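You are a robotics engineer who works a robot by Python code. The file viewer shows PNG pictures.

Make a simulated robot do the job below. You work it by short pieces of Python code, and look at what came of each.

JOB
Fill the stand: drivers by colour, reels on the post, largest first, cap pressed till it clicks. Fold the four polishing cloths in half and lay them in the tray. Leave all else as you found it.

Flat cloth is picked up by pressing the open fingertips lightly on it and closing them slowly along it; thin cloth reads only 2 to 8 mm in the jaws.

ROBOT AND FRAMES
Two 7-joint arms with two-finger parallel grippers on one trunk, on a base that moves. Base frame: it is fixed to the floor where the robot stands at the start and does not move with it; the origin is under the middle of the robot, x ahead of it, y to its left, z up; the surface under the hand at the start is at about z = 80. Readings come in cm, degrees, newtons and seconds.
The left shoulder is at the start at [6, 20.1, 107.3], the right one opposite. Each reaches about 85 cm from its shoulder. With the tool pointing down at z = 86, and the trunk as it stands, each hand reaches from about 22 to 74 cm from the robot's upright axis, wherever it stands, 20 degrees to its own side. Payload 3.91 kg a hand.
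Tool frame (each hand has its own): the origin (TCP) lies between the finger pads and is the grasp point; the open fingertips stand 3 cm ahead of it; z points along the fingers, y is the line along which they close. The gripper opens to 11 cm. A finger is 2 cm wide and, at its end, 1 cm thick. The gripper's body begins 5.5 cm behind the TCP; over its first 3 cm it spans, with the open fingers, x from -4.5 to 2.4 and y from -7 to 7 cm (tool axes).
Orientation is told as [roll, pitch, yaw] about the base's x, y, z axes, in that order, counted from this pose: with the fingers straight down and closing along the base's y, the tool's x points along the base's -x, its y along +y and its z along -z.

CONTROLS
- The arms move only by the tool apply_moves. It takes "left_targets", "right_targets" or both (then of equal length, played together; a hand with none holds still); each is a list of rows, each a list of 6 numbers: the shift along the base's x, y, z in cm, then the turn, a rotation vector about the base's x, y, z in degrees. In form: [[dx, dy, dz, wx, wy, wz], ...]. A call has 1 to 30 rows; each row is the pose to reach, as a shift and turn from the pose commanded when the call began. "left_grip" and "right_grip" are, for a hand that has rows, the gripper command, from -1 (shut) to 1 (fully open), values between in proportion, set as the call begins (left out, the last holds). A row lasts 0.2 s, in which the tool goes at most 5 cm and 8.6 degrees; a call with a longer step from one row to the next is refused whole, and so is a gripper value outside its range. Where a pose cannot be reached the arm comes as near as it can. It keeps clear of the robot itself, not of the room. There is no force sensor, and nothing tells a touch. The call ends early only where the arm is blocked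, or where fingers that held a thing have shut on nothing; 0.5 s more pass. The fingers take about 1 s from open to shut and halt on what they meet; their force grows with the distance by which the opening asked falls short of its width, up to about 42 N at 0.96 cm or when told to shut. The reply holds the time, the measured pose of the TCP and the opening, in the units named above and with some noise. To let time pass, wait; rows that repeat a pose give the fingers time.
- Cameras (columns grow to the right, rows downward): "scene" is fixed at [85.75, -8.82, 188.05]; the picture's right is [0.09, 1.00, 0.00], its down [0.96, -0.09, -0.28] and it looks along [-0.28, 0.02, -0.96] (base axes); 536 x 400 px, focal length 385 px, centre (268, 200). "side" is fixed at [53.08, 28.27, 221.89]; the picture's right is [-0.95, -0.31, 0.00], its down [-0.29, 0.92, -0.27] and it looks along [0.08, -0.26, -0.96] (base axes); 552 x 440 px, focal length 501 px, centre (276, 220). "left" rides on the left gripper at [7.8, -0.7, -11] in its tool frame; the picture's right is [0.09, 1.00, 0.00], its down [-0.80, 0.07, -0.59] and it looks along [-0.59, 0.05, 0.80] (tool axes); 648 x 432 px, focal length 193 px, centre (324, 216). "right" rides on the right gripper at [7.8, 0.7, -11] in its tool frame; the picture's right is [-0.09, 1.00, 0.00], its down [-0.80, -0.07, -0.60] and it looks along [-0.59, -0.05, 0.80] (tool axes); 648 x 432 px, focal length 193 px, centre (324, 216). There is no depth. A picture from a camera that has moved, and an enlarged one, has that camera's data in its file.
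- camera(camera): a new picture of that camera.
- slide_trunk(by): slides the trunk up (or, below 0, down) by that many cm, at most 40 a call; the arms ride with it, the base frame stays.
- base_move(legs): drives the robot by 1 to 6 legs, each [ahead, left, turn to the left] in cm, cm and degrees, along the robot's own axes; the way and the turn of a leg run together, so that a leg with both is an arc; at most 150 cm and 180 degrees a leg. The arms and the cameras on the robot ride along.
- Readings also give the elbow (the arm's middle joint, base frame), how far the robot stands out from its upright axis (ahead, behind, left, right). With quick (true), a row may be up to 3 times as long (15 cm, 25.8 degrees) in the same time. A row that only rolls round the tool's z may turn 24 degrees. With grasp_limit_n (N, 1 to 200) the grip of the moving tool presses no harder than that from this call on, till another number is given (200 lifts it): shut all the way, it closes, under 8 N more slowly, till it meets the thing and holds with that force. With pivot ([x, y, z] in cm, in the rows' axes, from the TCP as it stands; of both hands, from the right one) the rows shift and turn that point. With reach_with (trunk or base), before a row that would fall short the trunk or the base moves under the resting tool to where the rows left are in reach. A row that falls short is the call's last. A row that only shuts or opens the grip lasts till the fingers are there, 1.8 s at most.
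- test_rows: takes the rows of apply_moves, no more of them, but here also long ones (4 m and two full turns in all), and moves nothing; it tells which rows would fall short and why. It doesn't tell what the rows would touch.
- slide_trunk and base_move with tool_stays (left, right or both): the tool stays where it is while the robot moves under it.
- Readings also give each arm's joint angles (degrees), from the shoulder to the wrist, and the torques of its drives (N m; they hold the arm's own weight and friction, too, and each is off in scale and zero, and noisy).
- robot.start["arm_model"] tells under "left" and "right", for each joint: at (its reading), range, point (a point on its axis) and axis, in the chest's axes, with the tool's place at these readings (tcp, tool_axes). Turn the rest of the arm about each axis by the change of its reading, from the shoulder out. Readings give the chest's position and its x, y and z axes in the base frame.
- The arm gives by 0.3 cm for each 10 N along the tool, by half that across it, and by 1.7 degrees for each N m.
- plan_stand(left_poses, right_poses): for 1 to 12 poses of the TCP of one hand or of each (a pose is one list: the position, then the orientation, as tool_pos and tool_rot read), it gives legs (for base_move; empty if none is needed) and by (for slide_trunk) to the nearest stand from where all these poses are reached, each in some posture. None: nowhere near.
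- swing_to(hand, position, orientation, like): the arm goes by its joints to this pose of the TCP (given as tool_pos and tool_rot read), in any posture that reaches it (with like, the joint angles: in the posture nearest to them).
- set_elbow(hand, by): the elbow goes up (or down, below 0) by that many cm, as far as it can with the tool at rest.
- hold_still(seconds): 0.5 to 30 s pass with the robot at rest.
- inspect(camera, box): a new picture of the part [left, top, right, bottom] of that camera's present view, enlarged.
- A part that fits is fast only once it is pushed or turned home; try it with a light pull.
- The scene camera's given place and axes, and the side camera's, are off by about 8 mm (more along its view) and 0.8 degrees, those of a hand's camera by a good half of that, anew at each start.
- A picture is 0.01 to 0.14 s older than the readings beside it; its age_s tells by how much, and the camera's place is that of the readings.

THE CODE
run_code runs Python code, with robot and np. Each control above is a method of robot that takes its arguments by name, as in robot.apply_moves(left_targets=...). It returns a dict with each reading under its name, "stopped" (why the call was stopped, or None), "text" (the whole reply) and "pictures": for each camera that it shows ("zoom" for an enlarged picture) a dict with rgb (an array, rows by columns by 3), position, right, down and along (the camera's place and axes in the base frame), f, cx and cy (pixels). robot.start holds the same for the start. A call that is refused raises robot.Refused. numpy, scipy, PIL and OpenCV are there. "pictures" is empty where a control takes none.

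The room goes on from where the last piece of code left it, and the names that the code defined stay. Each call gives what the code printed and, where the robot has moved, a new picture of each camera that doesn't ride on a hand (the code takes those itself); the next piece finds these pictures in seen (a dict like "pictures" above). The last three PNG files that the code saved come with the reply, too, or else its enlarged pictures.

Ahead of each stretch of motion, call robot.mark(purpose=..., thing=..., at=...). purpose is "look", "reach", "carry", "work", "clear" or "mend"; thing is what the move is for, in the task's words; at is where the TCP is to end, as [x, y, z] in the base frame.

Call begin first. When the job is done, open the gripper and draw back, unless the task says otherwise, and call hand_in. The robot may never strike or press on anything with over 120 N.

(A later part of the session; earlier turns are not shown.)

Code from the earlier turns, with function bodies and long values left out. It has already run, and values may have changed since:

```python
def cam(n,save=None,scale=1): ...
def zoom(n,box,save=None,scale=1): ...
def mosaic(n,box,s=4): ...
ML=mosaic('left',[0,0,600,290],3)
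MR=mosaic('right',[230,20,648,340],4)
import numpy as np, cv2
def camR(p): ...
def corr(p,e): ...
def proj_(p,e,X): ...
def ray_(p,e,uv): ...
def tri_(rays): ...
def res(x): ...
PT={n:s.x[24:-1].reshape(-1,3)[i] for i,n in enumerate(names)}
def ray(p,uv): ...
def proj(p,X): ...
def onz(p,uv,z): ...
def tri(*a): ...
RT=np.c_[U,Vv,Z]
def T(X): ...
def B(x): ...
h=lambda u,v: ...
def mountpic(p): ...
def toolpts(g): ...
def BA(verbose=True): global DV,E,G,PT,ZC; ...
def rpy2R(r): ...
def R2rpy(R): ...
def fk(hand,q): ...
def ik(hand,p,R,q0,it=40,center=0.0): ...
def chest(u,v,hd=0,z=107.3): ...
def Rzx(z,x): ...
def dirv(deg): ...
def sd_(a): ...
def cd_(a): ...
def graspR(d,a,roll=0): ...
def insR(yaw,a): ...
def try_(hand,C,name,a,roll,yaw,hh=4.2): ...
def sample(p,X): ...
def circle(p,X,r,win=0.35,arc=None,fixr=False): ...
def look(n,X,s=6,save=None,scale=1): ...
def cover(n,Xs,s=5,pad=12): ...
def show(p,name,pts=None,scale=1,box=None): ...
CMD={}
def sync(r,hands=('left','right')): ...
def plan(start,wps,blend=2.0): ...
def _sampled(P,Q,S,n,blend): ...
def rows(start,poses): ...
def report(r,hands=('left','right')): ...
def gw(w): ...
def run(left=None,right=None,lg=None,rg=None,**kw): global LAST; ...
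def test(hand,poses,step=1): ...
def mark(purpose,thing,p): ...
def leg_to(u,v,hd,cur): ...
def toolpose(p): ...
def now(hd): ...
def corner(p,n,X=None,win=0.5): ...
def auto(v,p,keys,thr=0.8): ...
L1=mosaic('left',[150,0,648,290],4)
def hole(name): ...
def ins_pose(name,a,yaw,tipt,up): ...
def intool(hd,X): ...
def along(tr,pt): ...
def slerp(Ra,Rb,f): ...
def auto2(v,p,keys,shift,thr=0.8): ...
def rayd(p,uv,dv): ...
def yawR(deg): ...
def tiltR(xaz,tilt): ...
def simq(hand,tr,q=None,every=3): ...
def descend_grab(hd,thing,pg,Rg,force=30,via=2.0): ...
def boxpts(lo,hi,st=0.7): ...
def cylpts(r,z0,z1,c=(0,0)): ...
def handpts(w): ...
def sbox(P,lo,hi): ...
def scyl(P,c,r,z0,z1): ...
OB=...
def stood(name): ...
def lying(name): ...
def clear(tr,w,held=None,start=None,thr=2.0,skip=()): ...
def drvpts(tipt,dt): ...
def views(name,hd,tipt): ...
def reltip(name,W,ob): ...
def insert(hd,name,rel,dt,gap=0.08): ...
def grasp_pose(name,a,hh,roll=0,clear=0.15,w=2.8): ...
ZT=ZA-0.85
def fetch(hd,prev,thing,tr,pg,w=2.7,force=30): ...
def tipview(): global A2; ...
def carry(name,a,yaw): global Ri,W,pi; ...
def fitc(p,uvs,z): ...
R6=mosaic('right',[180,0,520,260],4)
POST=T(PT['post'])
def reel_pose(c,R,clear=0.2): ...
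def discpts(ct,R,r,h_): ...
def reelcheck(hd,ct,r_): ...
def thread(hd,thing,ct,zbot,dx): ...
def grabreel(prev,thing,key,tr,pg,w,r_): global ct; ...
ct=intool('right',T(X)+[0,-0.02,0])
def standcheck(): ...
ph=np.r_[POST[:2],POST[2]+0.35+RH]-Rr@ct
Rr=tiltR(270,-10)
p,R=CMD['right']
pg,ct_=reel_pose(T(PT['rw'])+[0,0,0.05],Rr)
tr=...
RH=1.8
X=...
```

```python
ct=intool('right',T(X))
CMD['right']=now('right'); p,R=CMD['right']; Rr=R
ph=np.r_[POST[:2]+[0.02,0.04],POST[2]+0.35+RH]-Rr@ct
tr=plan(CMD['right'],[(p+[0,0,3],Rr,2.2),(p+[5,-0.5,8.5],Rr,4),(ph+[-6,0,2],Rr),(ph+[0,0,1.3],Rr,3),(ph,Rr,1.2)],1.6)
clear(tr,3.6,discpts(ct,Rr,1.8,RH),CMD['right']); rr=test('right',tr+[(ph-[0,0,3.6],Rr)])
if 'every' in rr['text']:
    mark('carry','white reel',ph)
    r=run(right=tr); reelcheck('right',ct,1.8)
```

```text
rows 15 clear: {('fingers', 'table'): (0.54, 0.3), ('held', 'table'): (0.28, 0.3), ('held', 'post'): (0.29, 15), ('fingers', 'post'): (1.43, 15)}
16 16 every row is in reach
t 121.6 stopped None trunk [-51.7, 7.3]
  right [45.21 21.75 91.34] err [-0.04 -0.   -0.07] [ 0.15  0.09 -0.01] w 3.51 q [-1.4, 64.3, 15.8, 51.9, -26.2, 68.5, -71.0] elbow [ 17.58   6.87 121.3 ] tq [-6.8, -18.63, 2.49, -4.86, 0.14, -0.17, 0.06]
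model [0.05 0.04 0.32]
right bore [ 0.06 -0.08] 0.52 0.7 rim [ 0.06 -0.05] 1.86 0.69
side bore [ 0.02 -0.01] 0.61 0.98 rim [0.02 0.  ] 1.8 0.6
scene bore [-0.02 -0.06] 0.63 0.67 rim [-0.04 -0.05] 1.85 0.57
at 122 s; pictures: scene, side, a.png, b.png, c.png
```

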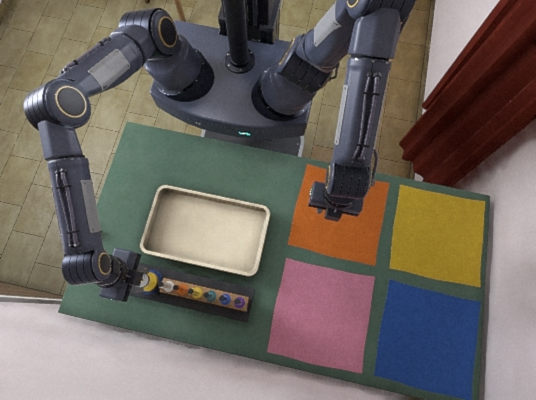

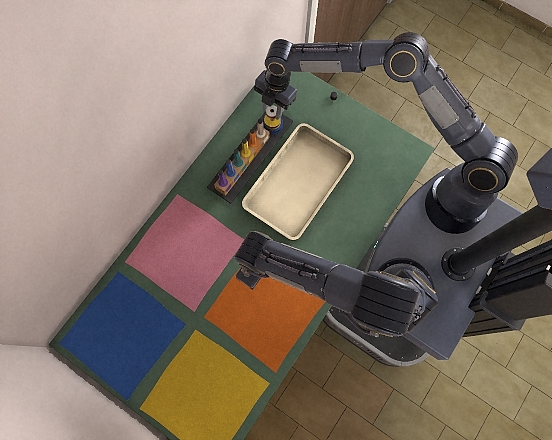

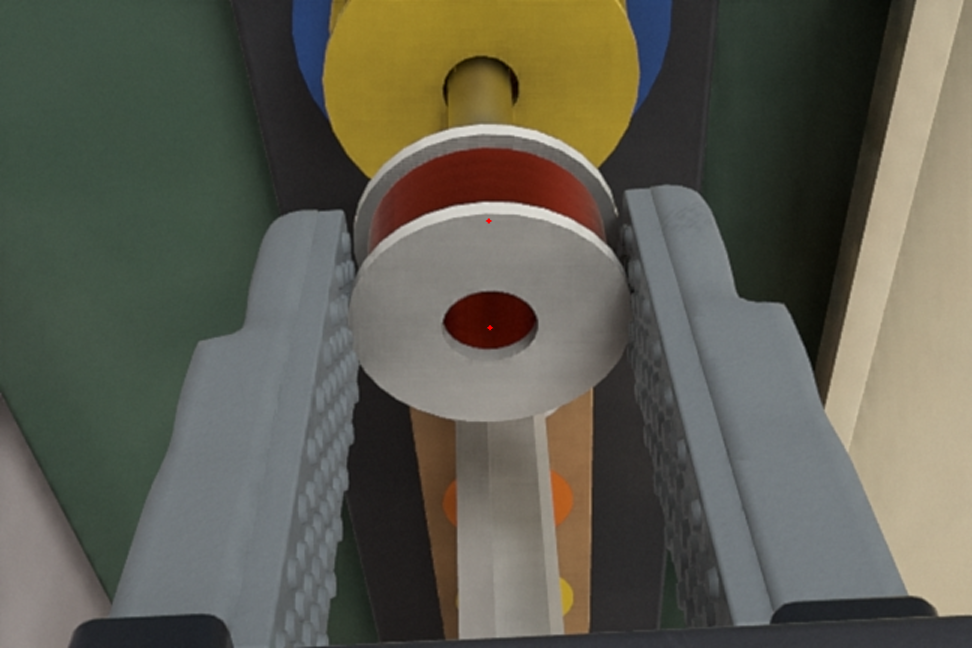

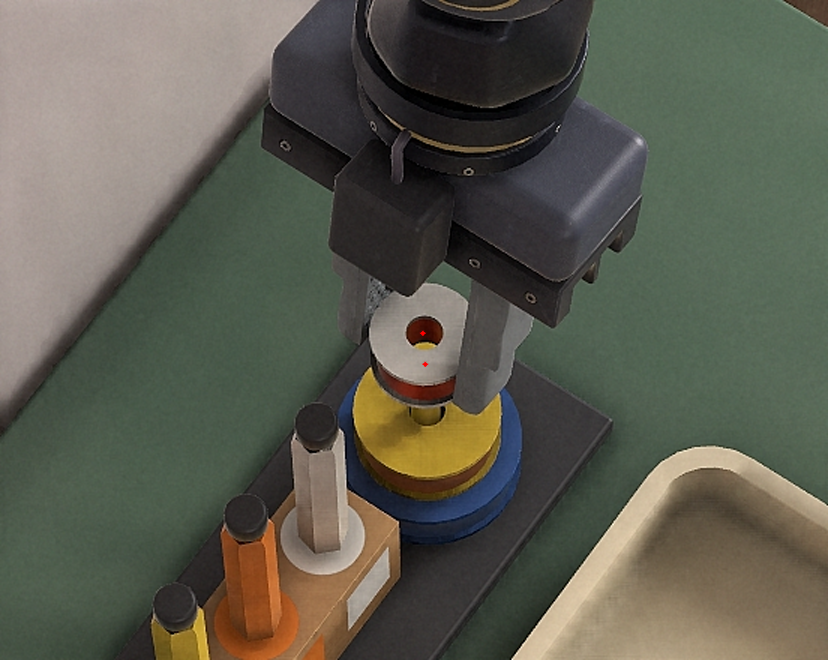

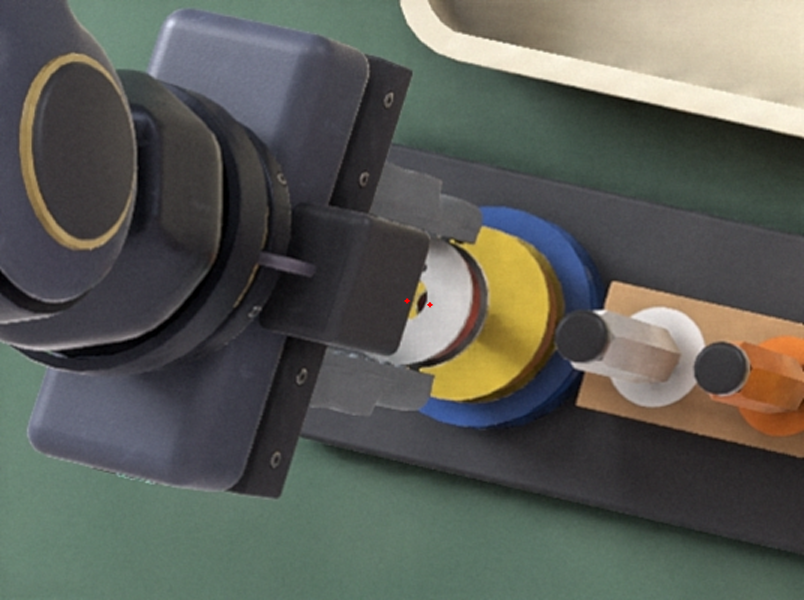

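```python
thread('right','white reel',ct,84.47,[0.0,0.0])
OB['rw']=lambda P:scyl(P,POST,1.8,84,86.2)
Rc=tiltR(270,0)
CMD['right']=now('right'); p,R=CMD['right']
CAP=np.array([35.0,2.89,82.02]); pg=np.array([35.0,2.89,ZT+0.45+3]); OB.pop('cap')
tr=plan(CMD['right'],[(p+[0,-0.3,3],R,2.5),(p+[-1,-3,4.5],R),(pg+[0.5,1,6],Rc),(pg+[0,0,2.5],Rc,3.5),(pg,Rc,1.6)],1.7)
clear(tr,4.2,None,CMD['right']); rr=test('right',tr)
```

```text
t 123.1 stopped None trunk [-51.7, 7.3]
  right [45.2  21.74 87.8 ] err [-0.09 -0.02 -0.06] [ 0.   -0.03 -0.01] w 3.51 q [-0.5, 67.2, 15.1, 52.6, -26.7, 64.7, -71.2] elbow [ 18.19   6.95 119.7 ] tq [-6.09, -18.4, 2.68, -4.88, 0.18, -0.06, -0.05]
off [-0.01 -0.01 -0.02]
rows 11 clear: {('fingers', 'post'): (1.22, 2.3), ('fingers', 'ry'): (0.53, 0.3), ('fingers', 'rw'): (0.26, 1), ('fingers', 'table'): (0.51, 11)}
11 11 every row is in reach
at 123 s; pictures: scene, side, a.png, b.png
```

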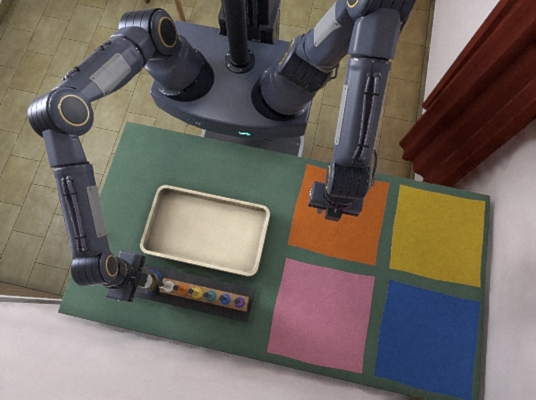

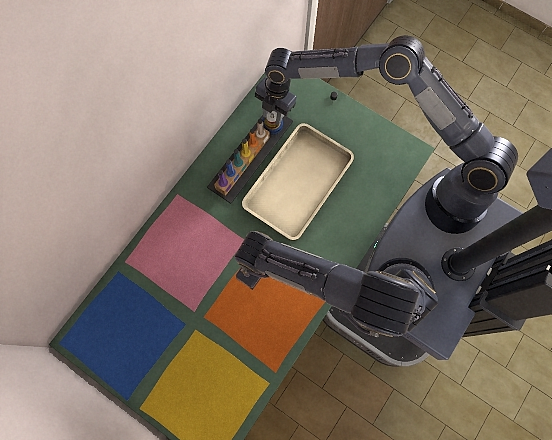

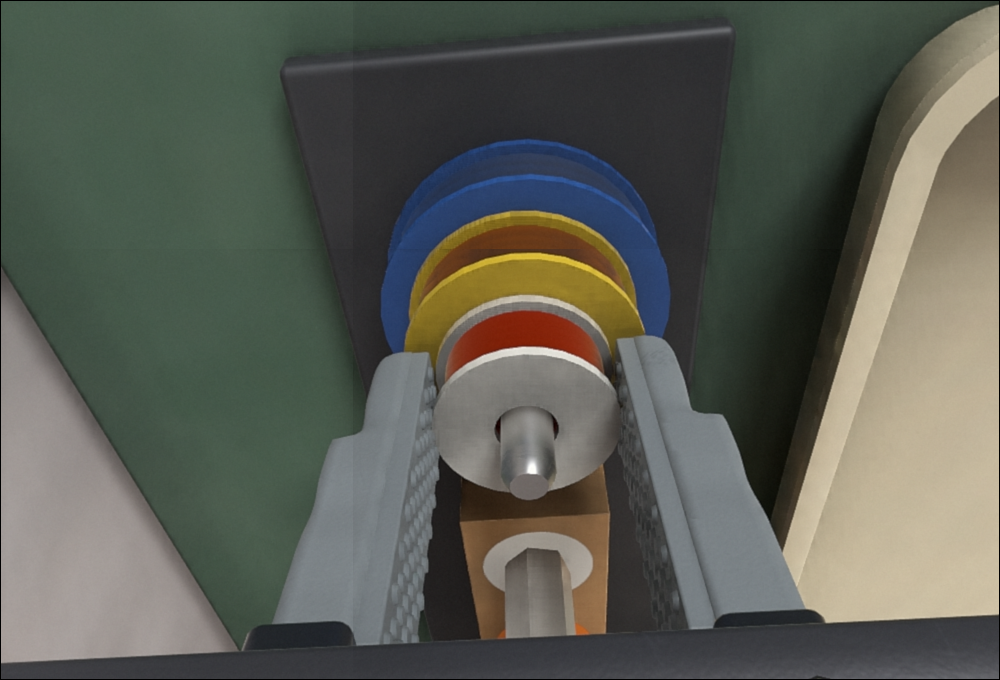

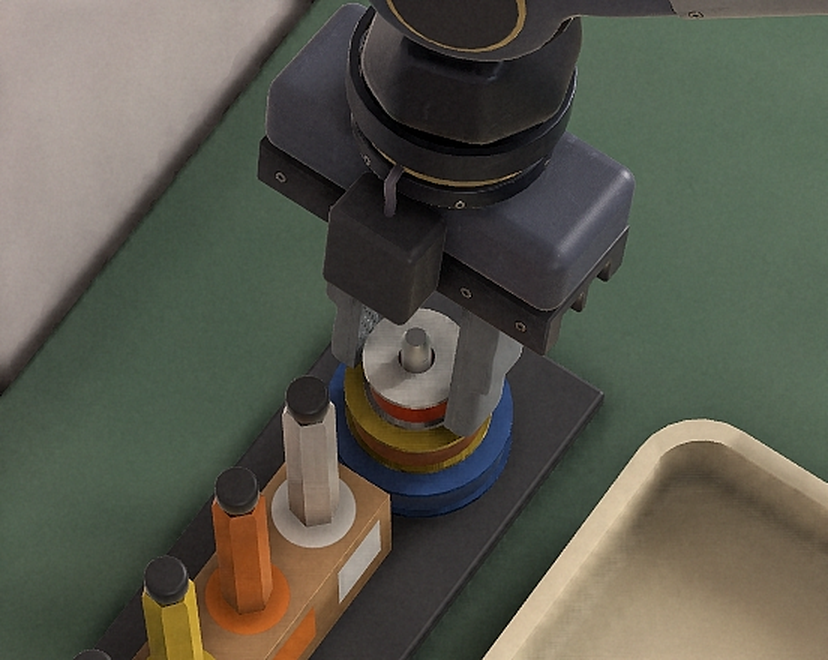

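```python
if fetch('right','white reel','cap',tr,pg,4.2,200):
    A2=mosaic('right',[270,150,390,250],6)
    X,rr_,q=circle(A2,B([35,2.89,ZT]),1.08,0.2,arc=(215,325),fixr=True); print('foot',T(X),q)
    X1,rr_,q=circle(A2,B([35,2.89,81.9]),1.06,0.2,arc=(30,150),fixr=True); print('top',T(X1),q)
    cb=intool('right',T(X)); print(cb); show(A2,'a.png',[X,X1],1.5)
```

```text
t 123.9 stopped None trunk [-51.7, 7.3]
  right [45.21 21.76 87.84] err [-0.06  0.02  0.01] [0.23 0.2  0.02] w 4.21 q [-0.4, 67.2, 15.2, 52.4, -26.6, 65.0, -71.4] elbow [ 18.31   6.88 119.6 ] tq [-6.54, -18.64, 2.6, -4.91, 0.19, -0.13, 0.03]
t 127.2 stopped None trunk [-51.7, 7.3]
  right [34.95  2.91 83.47] err [-0.05  0.02  0.  ] [0.3  0.1  0.05] w 4.21 q [16.4, 51.0, 9.0, 83.4, -36.5, 48.2, -75.8] elbow [ 12.25  -3.1  124.9 ] tq [-5.73, -16.65, 2.51, -3.64, 0.01, -0.1, 0.07]
off [0.03 0.03 0.05]
t 128.4 stopped None trunk [-51.7, 7.3]
  right [34.92  2.93 83.48] err [-0.08  0.04  0.01] [0.4  0.2  0.05] w 2.09 q [16.4, 51.0, 9.0, 83.4, -36.4, 48.3, -75.9] elbow [ 12.25  -3.1  124.9 ] tq [-4.55, -15.62, 2.08, -3.7, -0.09, 0.0, 0.04]
foot [35.    2.86 80.02] 1.0
top [35.    2.75 81.9 ] 0.975
[0.1  0.   3.51]
at 128 s; pictures: scene, side, a.png
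```

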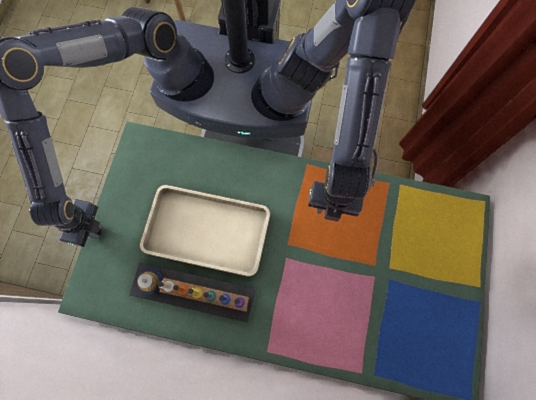

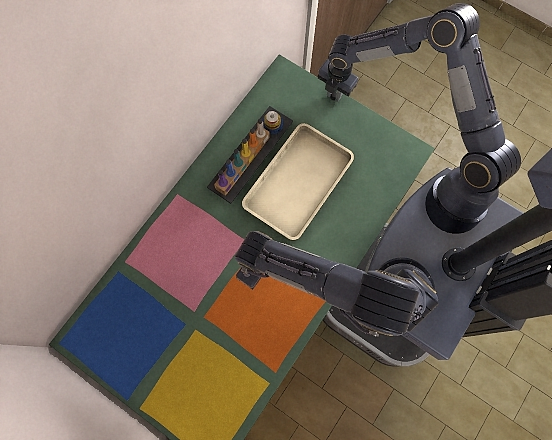

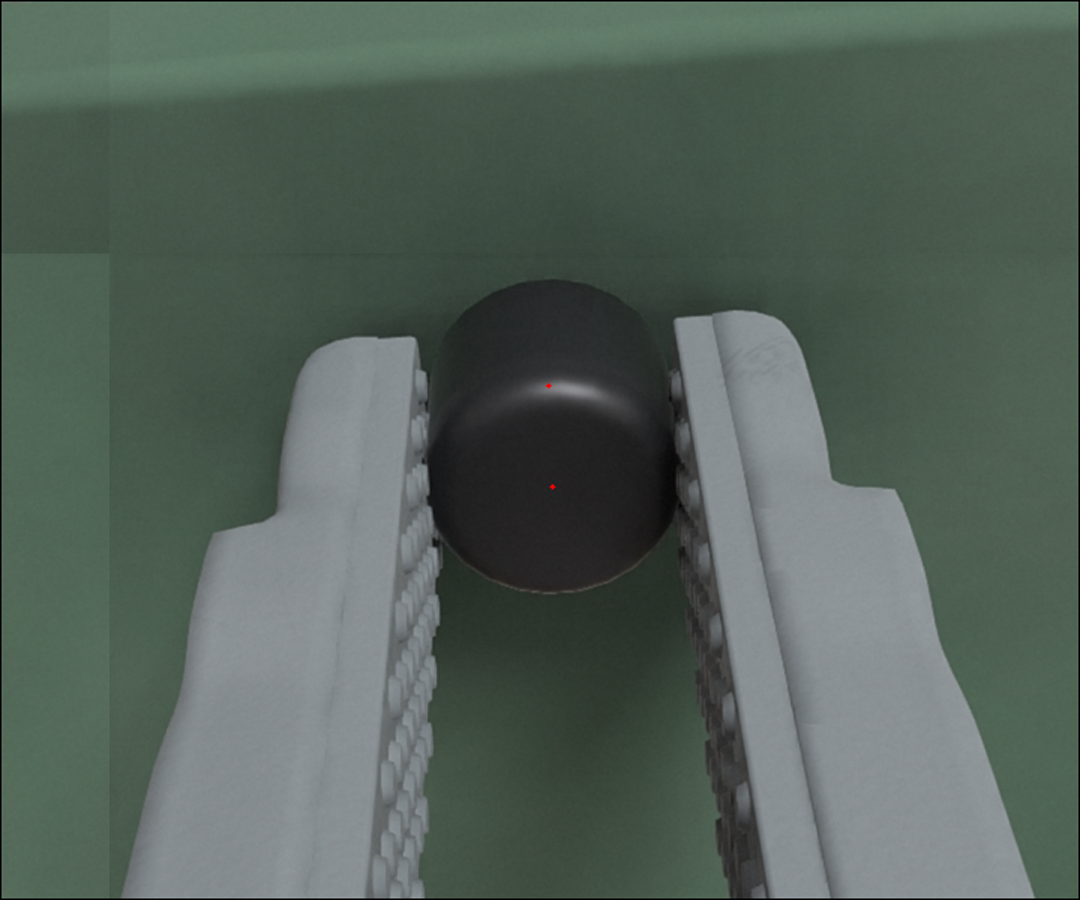

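```python
CMD['right']=now('right'); p,R=CMD['right']; Rc=R
cb=np.array([0.08,0,3.51])
ph=np.r_[POST[:2]+[0.02,0.02],POST[2]+0.3]-Rc@cb
tr=plan(CMD['right'],[(p+[0,0,3],Rc,2.2),(p+[2,4,9],Rc,4),(ph+[-1.5,-3.5,1.8],Rc),(ph+[0,0,1.2],Rc,2.5),(ph,Rc,1.0)],1.6)
clear(tr,2.1,discpts(cb-[0,0,2],Rc,1.1,2.0),CMD['right']); rr=test('right',tr+[(ph-[0,0,2.2],Rc)])
if 'every' in rr['text']:
    mark('carry','cap',ph)
    r=run(right=tr)
    p,R=now('right'); c=p+R@cb; print(c-POST)
    A2=mosaic('right',[270,130,390,250],6); show(A2,'a.png',[B(c),B(POST)],1.5)
    q=look('side',B(POST)); ring=[B(c+1.08*dirv(t)) for t in range(0,360,30)]; show(q,'b.png',ring+[B(POST)],4,[176,120,376,320])
    q=look('left',B(POST)); show(q,'c.png',ring+[B(POST)],2)
```

```text
rows 11 clear: {('fingers', 'table'): (0.77, 0.3), ('held', 'table'): (0.27, 0.3), ('held', 'post'): (0.17, 11), ('fingers', 'post'): (0.86, 11), ('held', 'rw'): (1.77, 11)}
12 12 every row is in reach
t 131.7 stopped None trunk [-51.7, 7.3]
  right [45.14 22.18 91.39] err [-0.12 -0.03 -0.09] [-0.01  0.02 -0.02] w 2.09 q [-6.7, 66.2, 12.1, 49.5, -31.9, 72.4, -66.1] elbow [ 17.82   9.87 121.5 ] tq [-6.28, -18.84, 2.32, -5.25, 0.05, 0.0, 0.02]
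[-0.03 -0.01  0.25]
at 132 s; pictures: scene, side, a.png, b.png, c.png
```

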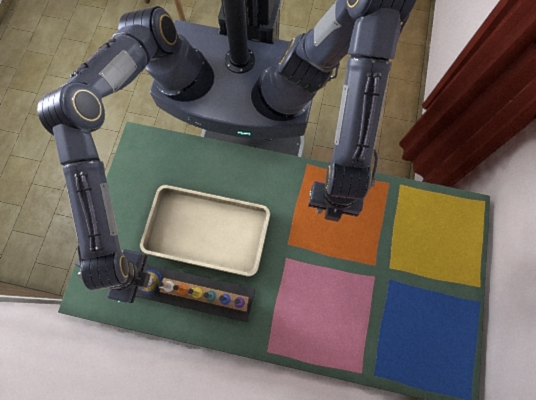

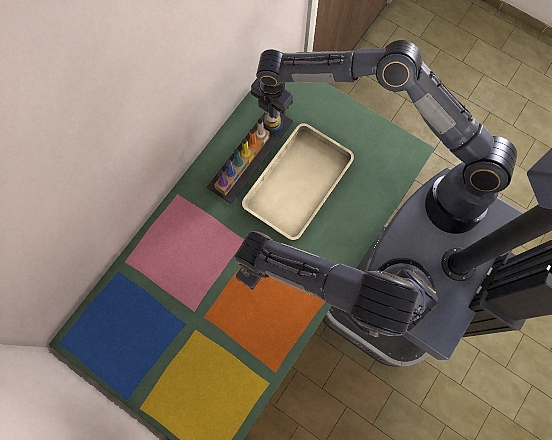

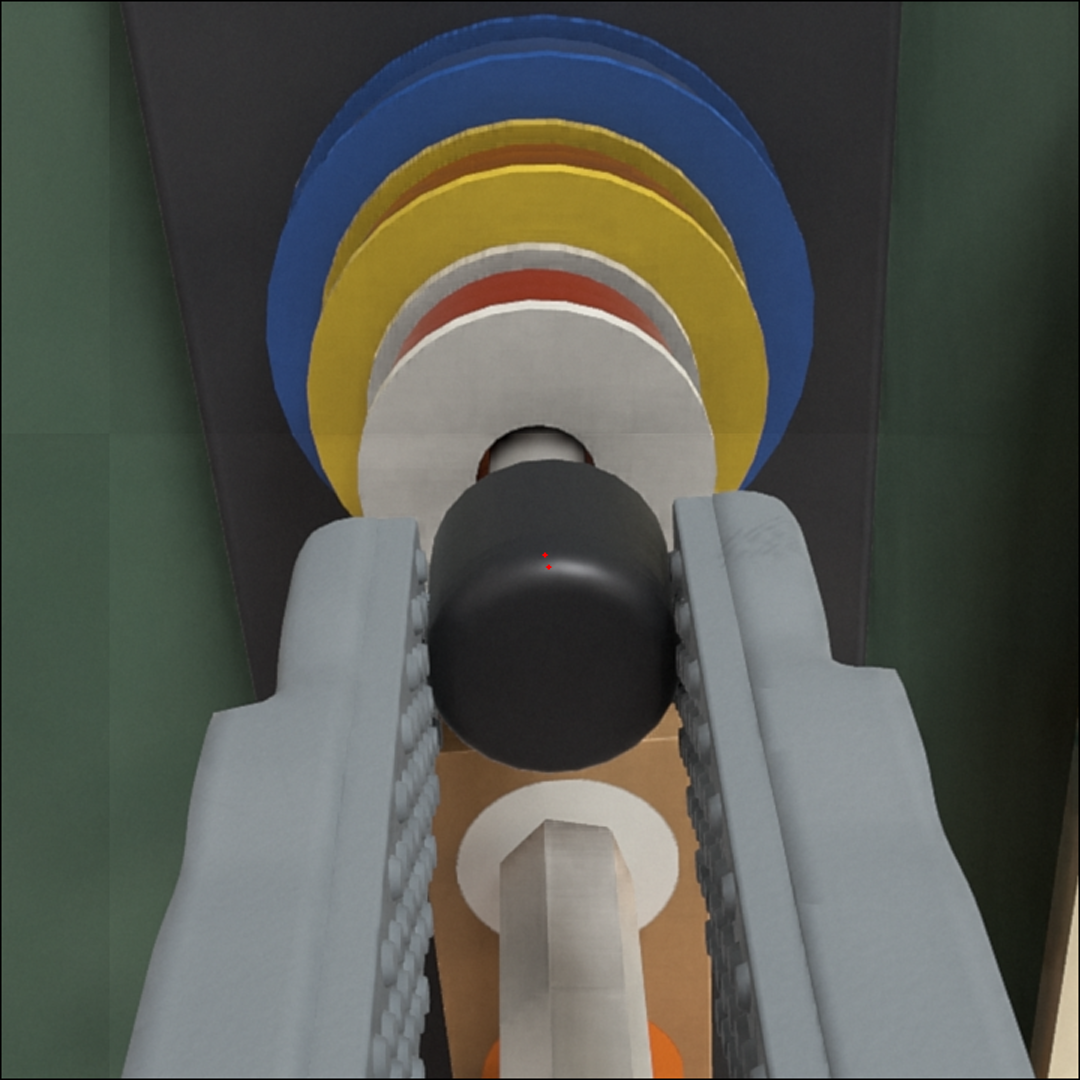

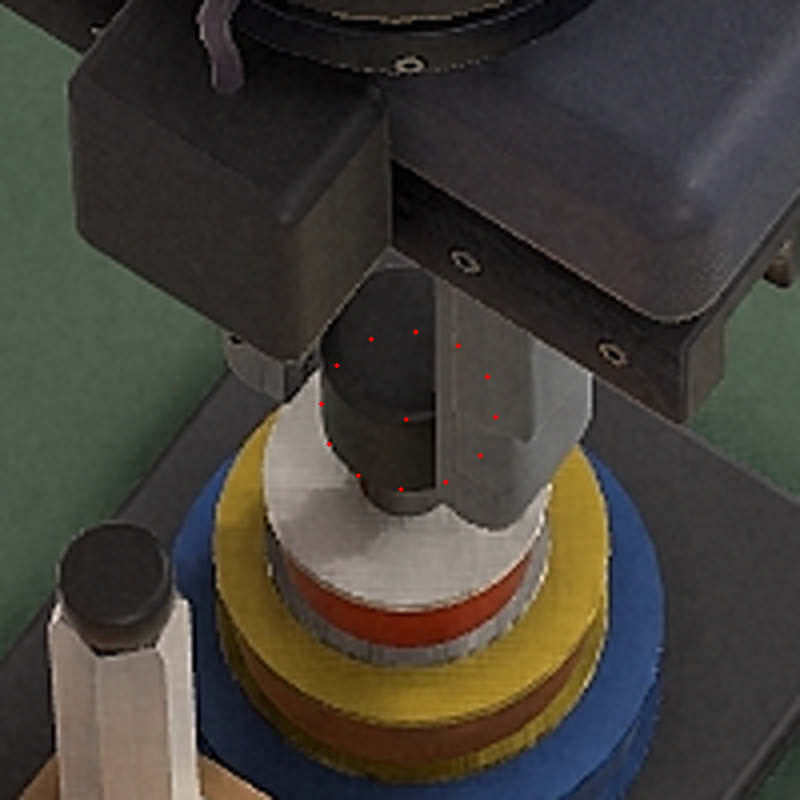

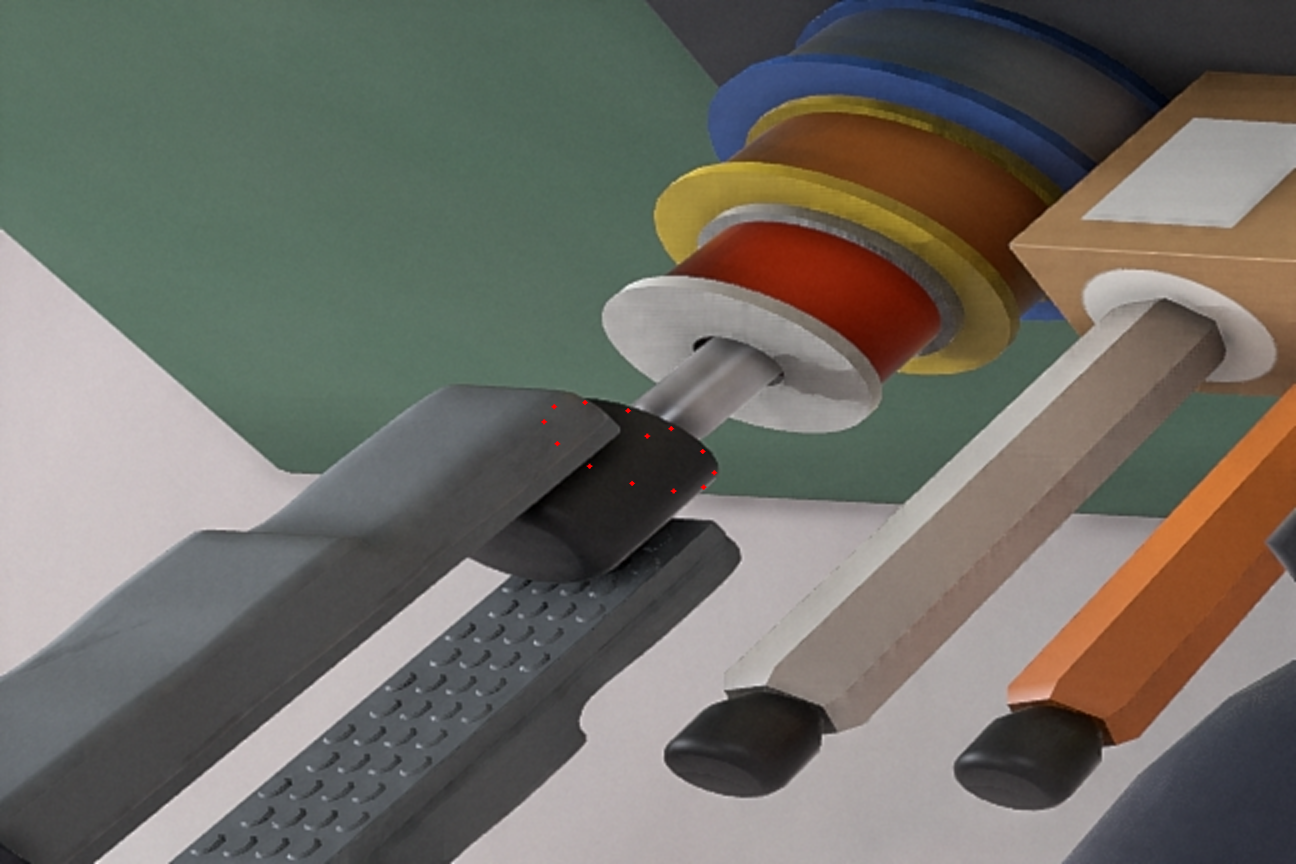

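```python
CMD['right']=now('right'); p,R=CMD['right']; c=p+R@cb
def capstate(tag):
    p,R=now('right'); c=p+R@cb; print(tag,'foot',c,'cmd foot z',(CMD['right'][0]+R@cb)[2])
    ring=[B(c+1.08*dirv(t)) for t in range(0,360,30)]
    q=look('left',B(POST)); show(q,'b.png',ring,2)
    A2=mosaic('right',[270,130,390,250],6); show(A2,'a.png',[B(c)],1)
    X,rr_,qq=circle(A2,B(c),1.08,0.2,arc=(225,315),fixr=True); print('seen foot',T(X)-c,qq)
pe=p+[0.05,0.0,86.2-c[2]]
mark('work','cap',pe)
r=run(right=plan(CMD['right'],[(p+[0.05,0,-0.3],R,0.4),(pe,R,0.4)],1.2))
capstate('1')
```

```text
t 133.0 stopped None trunk [-51.7, 7.3]
  right [45.22 22.17 89.94] err [-0.04 -0.01  0.23] [-0.02 -0.01 -0.09] w 2.09 q [-6.4, 67.5, 11.7, 49.4, -32.2, 70.9, -66.0] elbow [ 18.11   9.96 120.7 ] tq [-5.76, -15.75, 1.6, -3.92, 0.02, -0.28, 0.04]
1 foot [45.28 22.11 86.47] cmd foot z 86.20003077090546
seen foot [-0.   -0.02  0.  ] 1.0
at 133 s; pictures: scene, side, b.png, a.png
```

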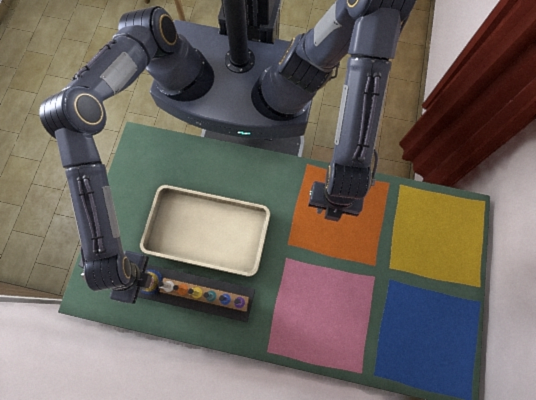

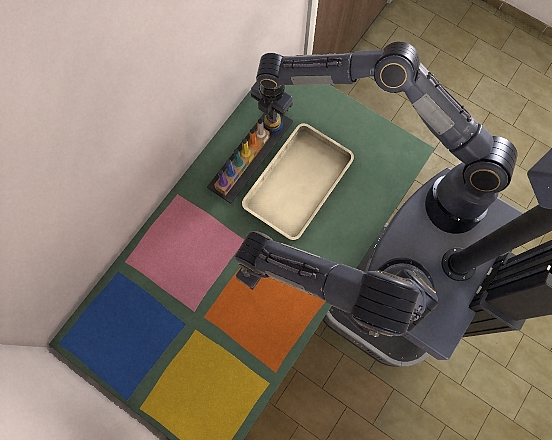

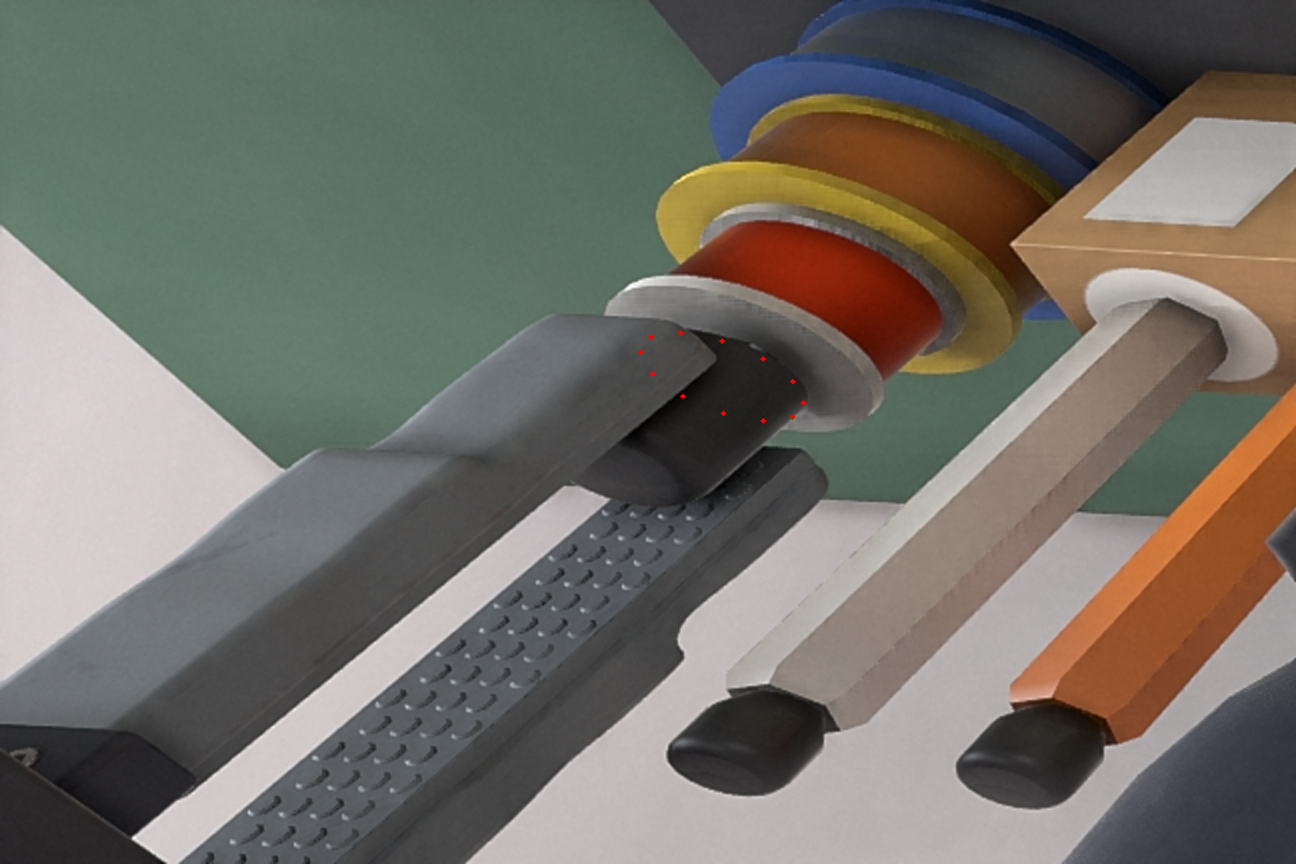

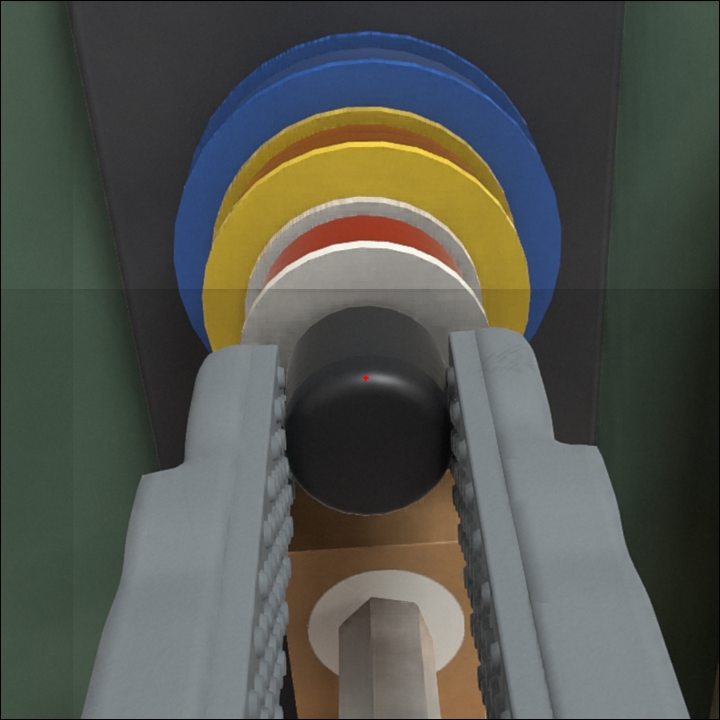

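```python
p,R=CMD['right']; pe=p-[0,0,0.85]
mark('work','cap',pe)
r=run(right=plan(CMD['right'],[(pe,R,0.3)],1.0))
capstate('2')
```

```text
t 134.0 stopped None trunk [-51.7, 7.3]
  right [45.21 22.2  89.84] err [-0.05  0.01  0.98] [ 0.08 -0.01 -0.09] w 2.09 q [-6.3, 67.9, 11.7, 49.0, -32.1, 71.0, -66.2] elbow [ 18.18  10.08 120.6 ] tq [-3.55, -8.36, 0.34, -1.83, 0.0, -1.09, 0.0]
2 foot [45.28 22.13 86.38] cmd foot z 85.34999827160384
seen foot [-0.   -0.02  0.  ] 1.0
at 134 s; pictures: scene, side, b.png, a.png
```

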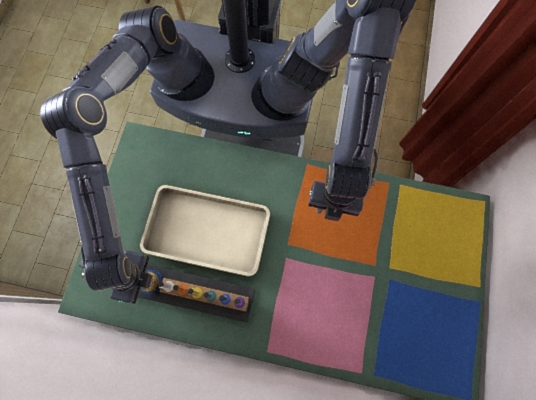

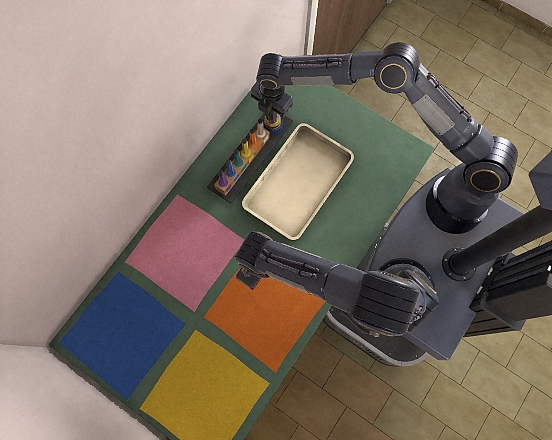

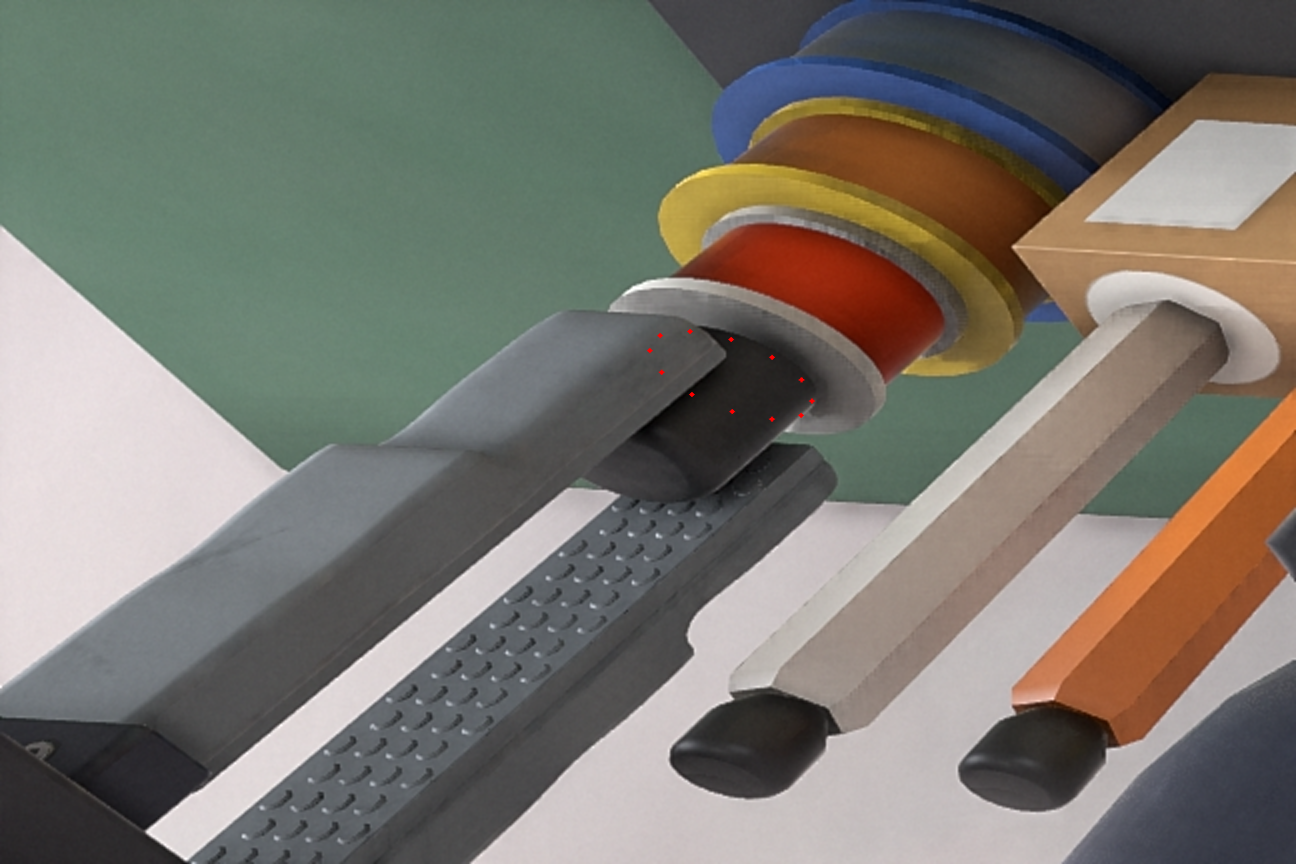

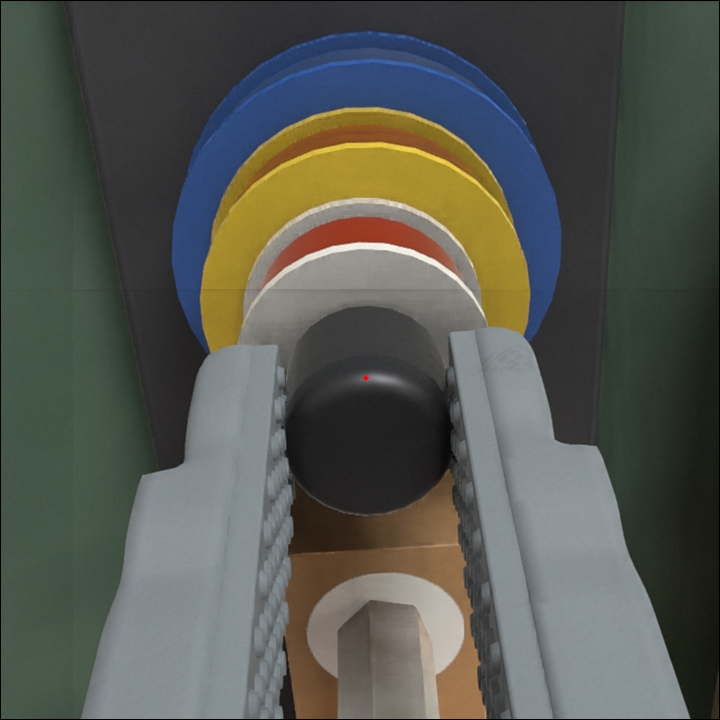

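```python
Aprev=mosaic('right',[270,130,390,250],6)
p,R=CMD['right']; pe=p+[0,0,86.72-85.35]
mark('work','cap',pe)
r=run(right=plan(CMD['right'],[(p+[0,0,1.0],R,0.6),(pe,R,0.2)],1.0))
capstate('3')
```

```text
t 135.1 stopped None trunk [-51.7, 7.3]
  right [45.21 22.2  89.84] err [-0.05  0.01 -0.39] [ 0.08 -0.11  0.01] w 2.09 q [-6.4, 67.3, 11.6, 49.9, -32.1, 70.6, -66.0] elbow [ 18.11   9.96 120.8 ] tq [-7.9, -23.2, 2.98, -6.66, 0.11, -0.06, 0.04]
3 foot [45.28 22.13 86.38] cmd foot z 86.72000124296143
seen foot [-0.   -0.02  0.  ] 1.0
at 135 s; pictures: scene, side, b.png, a.png
```

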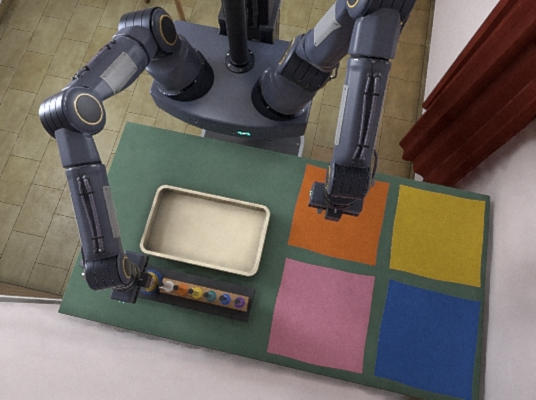

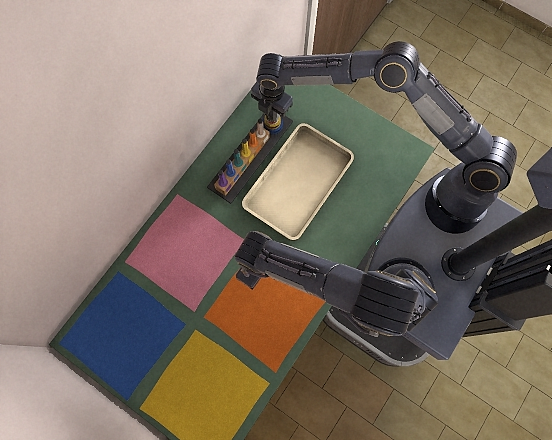

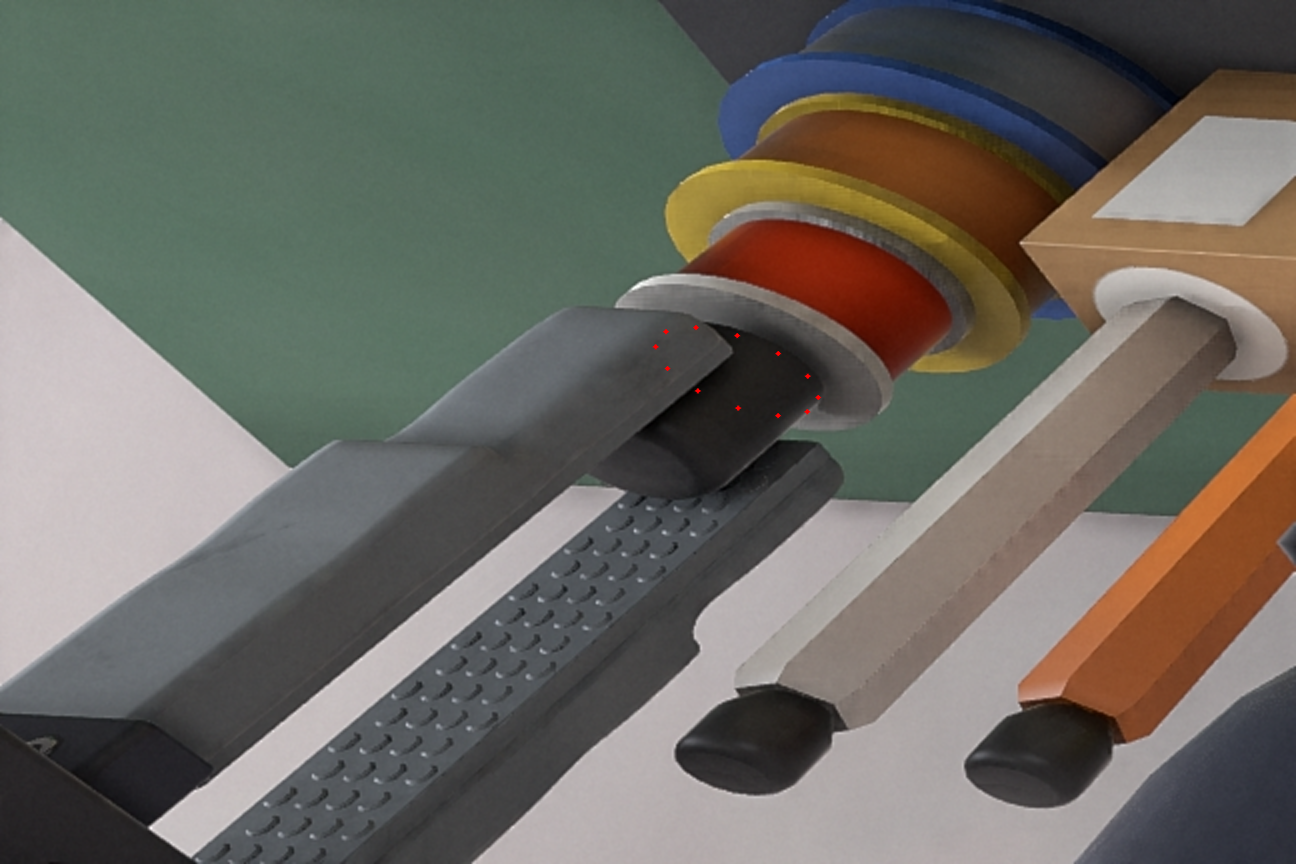

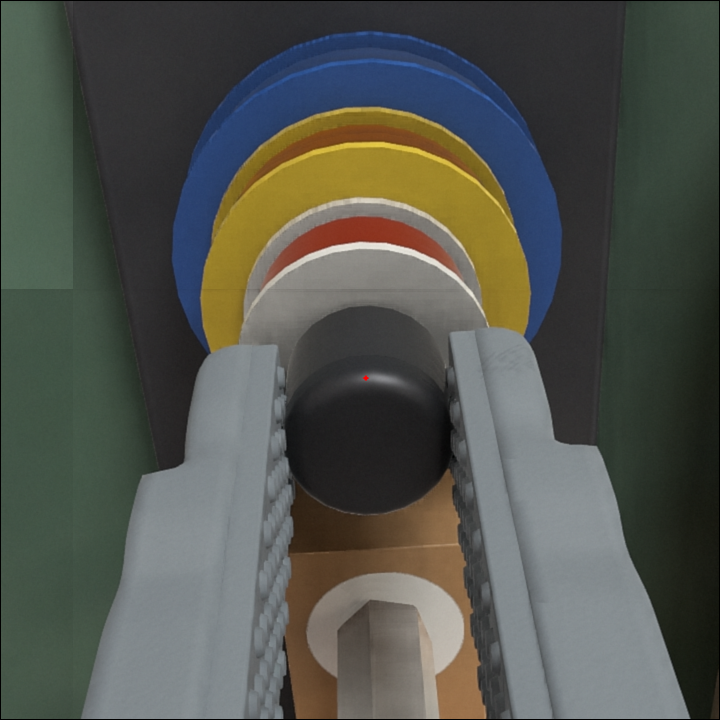

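```python
for c_ in 'OYPB': print(c_,[T(PT[c_+str(i)])[:2] for i in(1,2,3,4)])
# wall corner: vertical line seen from two hand views
def az(p,uv):
    c,d=ray(p,uv); d=d*[1,1,0]; return c*[1,1,0],d/np.linalg.norm(d)
for p_,uv in((L1,(1845,1157)),(R6,(930,900)),(R6,(932,650))):
    c,d=az(p_,uv); c=T(c); d=d@RT
    print([ (c+d*(u-c[0])/d[0])[1].round(1) for u in(59.2,59.6)])
print('wall/baseboard',T(onz(ML,(1308,412),8)),T(onz(MR,(1252,338),8)),T(onz(MR,(1505,2),8)))
print('curtain hem',[T(onz(ML,uv,25.85)).round(1) for uv in[(1400,368),(1414,335),(1455,310),(1462,270),(1500,232),(1490,200),(1515,148),(1490,122),(1528,60)]])
LP=mosaic('left',[150,0,648,290],4); show(LP,'a.png')
SS=cam('scene','b.png',2)
print('tray inner',[T(onz(L1,uv,83.0))[:2] for uv in[(760,326),(322,470),(700,792),(1130,560)]])
print('tray floor edge',[T(onz(L1,uv,80.4))[:2] for uv in[(760,345),(362,480),(700,752),(1100,540)]])
```

```text
O [array([ 1.73, 57.08]), array([ 2.39, 82.08]), array([27.5 , 81.28]), array([26.87, 56.29])]
Y [array([ 2.18, 85.12]), array([  2.04, 110.2 ]), array([ 27.09, 110.24]), array([27.31, 85.22])]
P [array([30.63, 56.64]), array([30.43, 81.64]), array([55.59, 81.74]), array([55.82, 56.72])]
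B [array([30.27, 85.61]), array([ 30.9 , 110.58]), array([ 56.12, 109.85]), array([55.37, 84.77])]
[np.float64(113.1), np.float64(113.9)]
[np.float64(113.2), np.float64(114.9)]
[np.float64(112.7), np.float64(114.4)]
wall/baseboard [  0.87 112.87   8.  ] [ -7.54 110.87   8.  ] [-36.79 110.29   8.  ]
curtain hem [array([ -9.2, 109.9,  25.9]), array([-13. , 108.5,  25.9]), array([-17.3, 111.2,  25.9]), array([-21. , 108.4,  25.9]), array([-25.7, 109.4,  25.9]), array([-27.5, 105.6,  25.9]), array([-32.1, 104.2,  25.9]), array([-32.7,  99.5,  25.9]), array([-37.9,  99. ,  25.9])]
tray inner [array([18.76, 32.95]), array([24.34, 17.5 ]), array([36.93, 32.46]), array([25.07, 48.4 ])]
tray floor edge [array([19.38, 33.22]), array([25.1 , 17.93]), array([36.2 , 32.41]), array([24.97, 48.28])]
at 135 s; pictures: a.png, b.png
```

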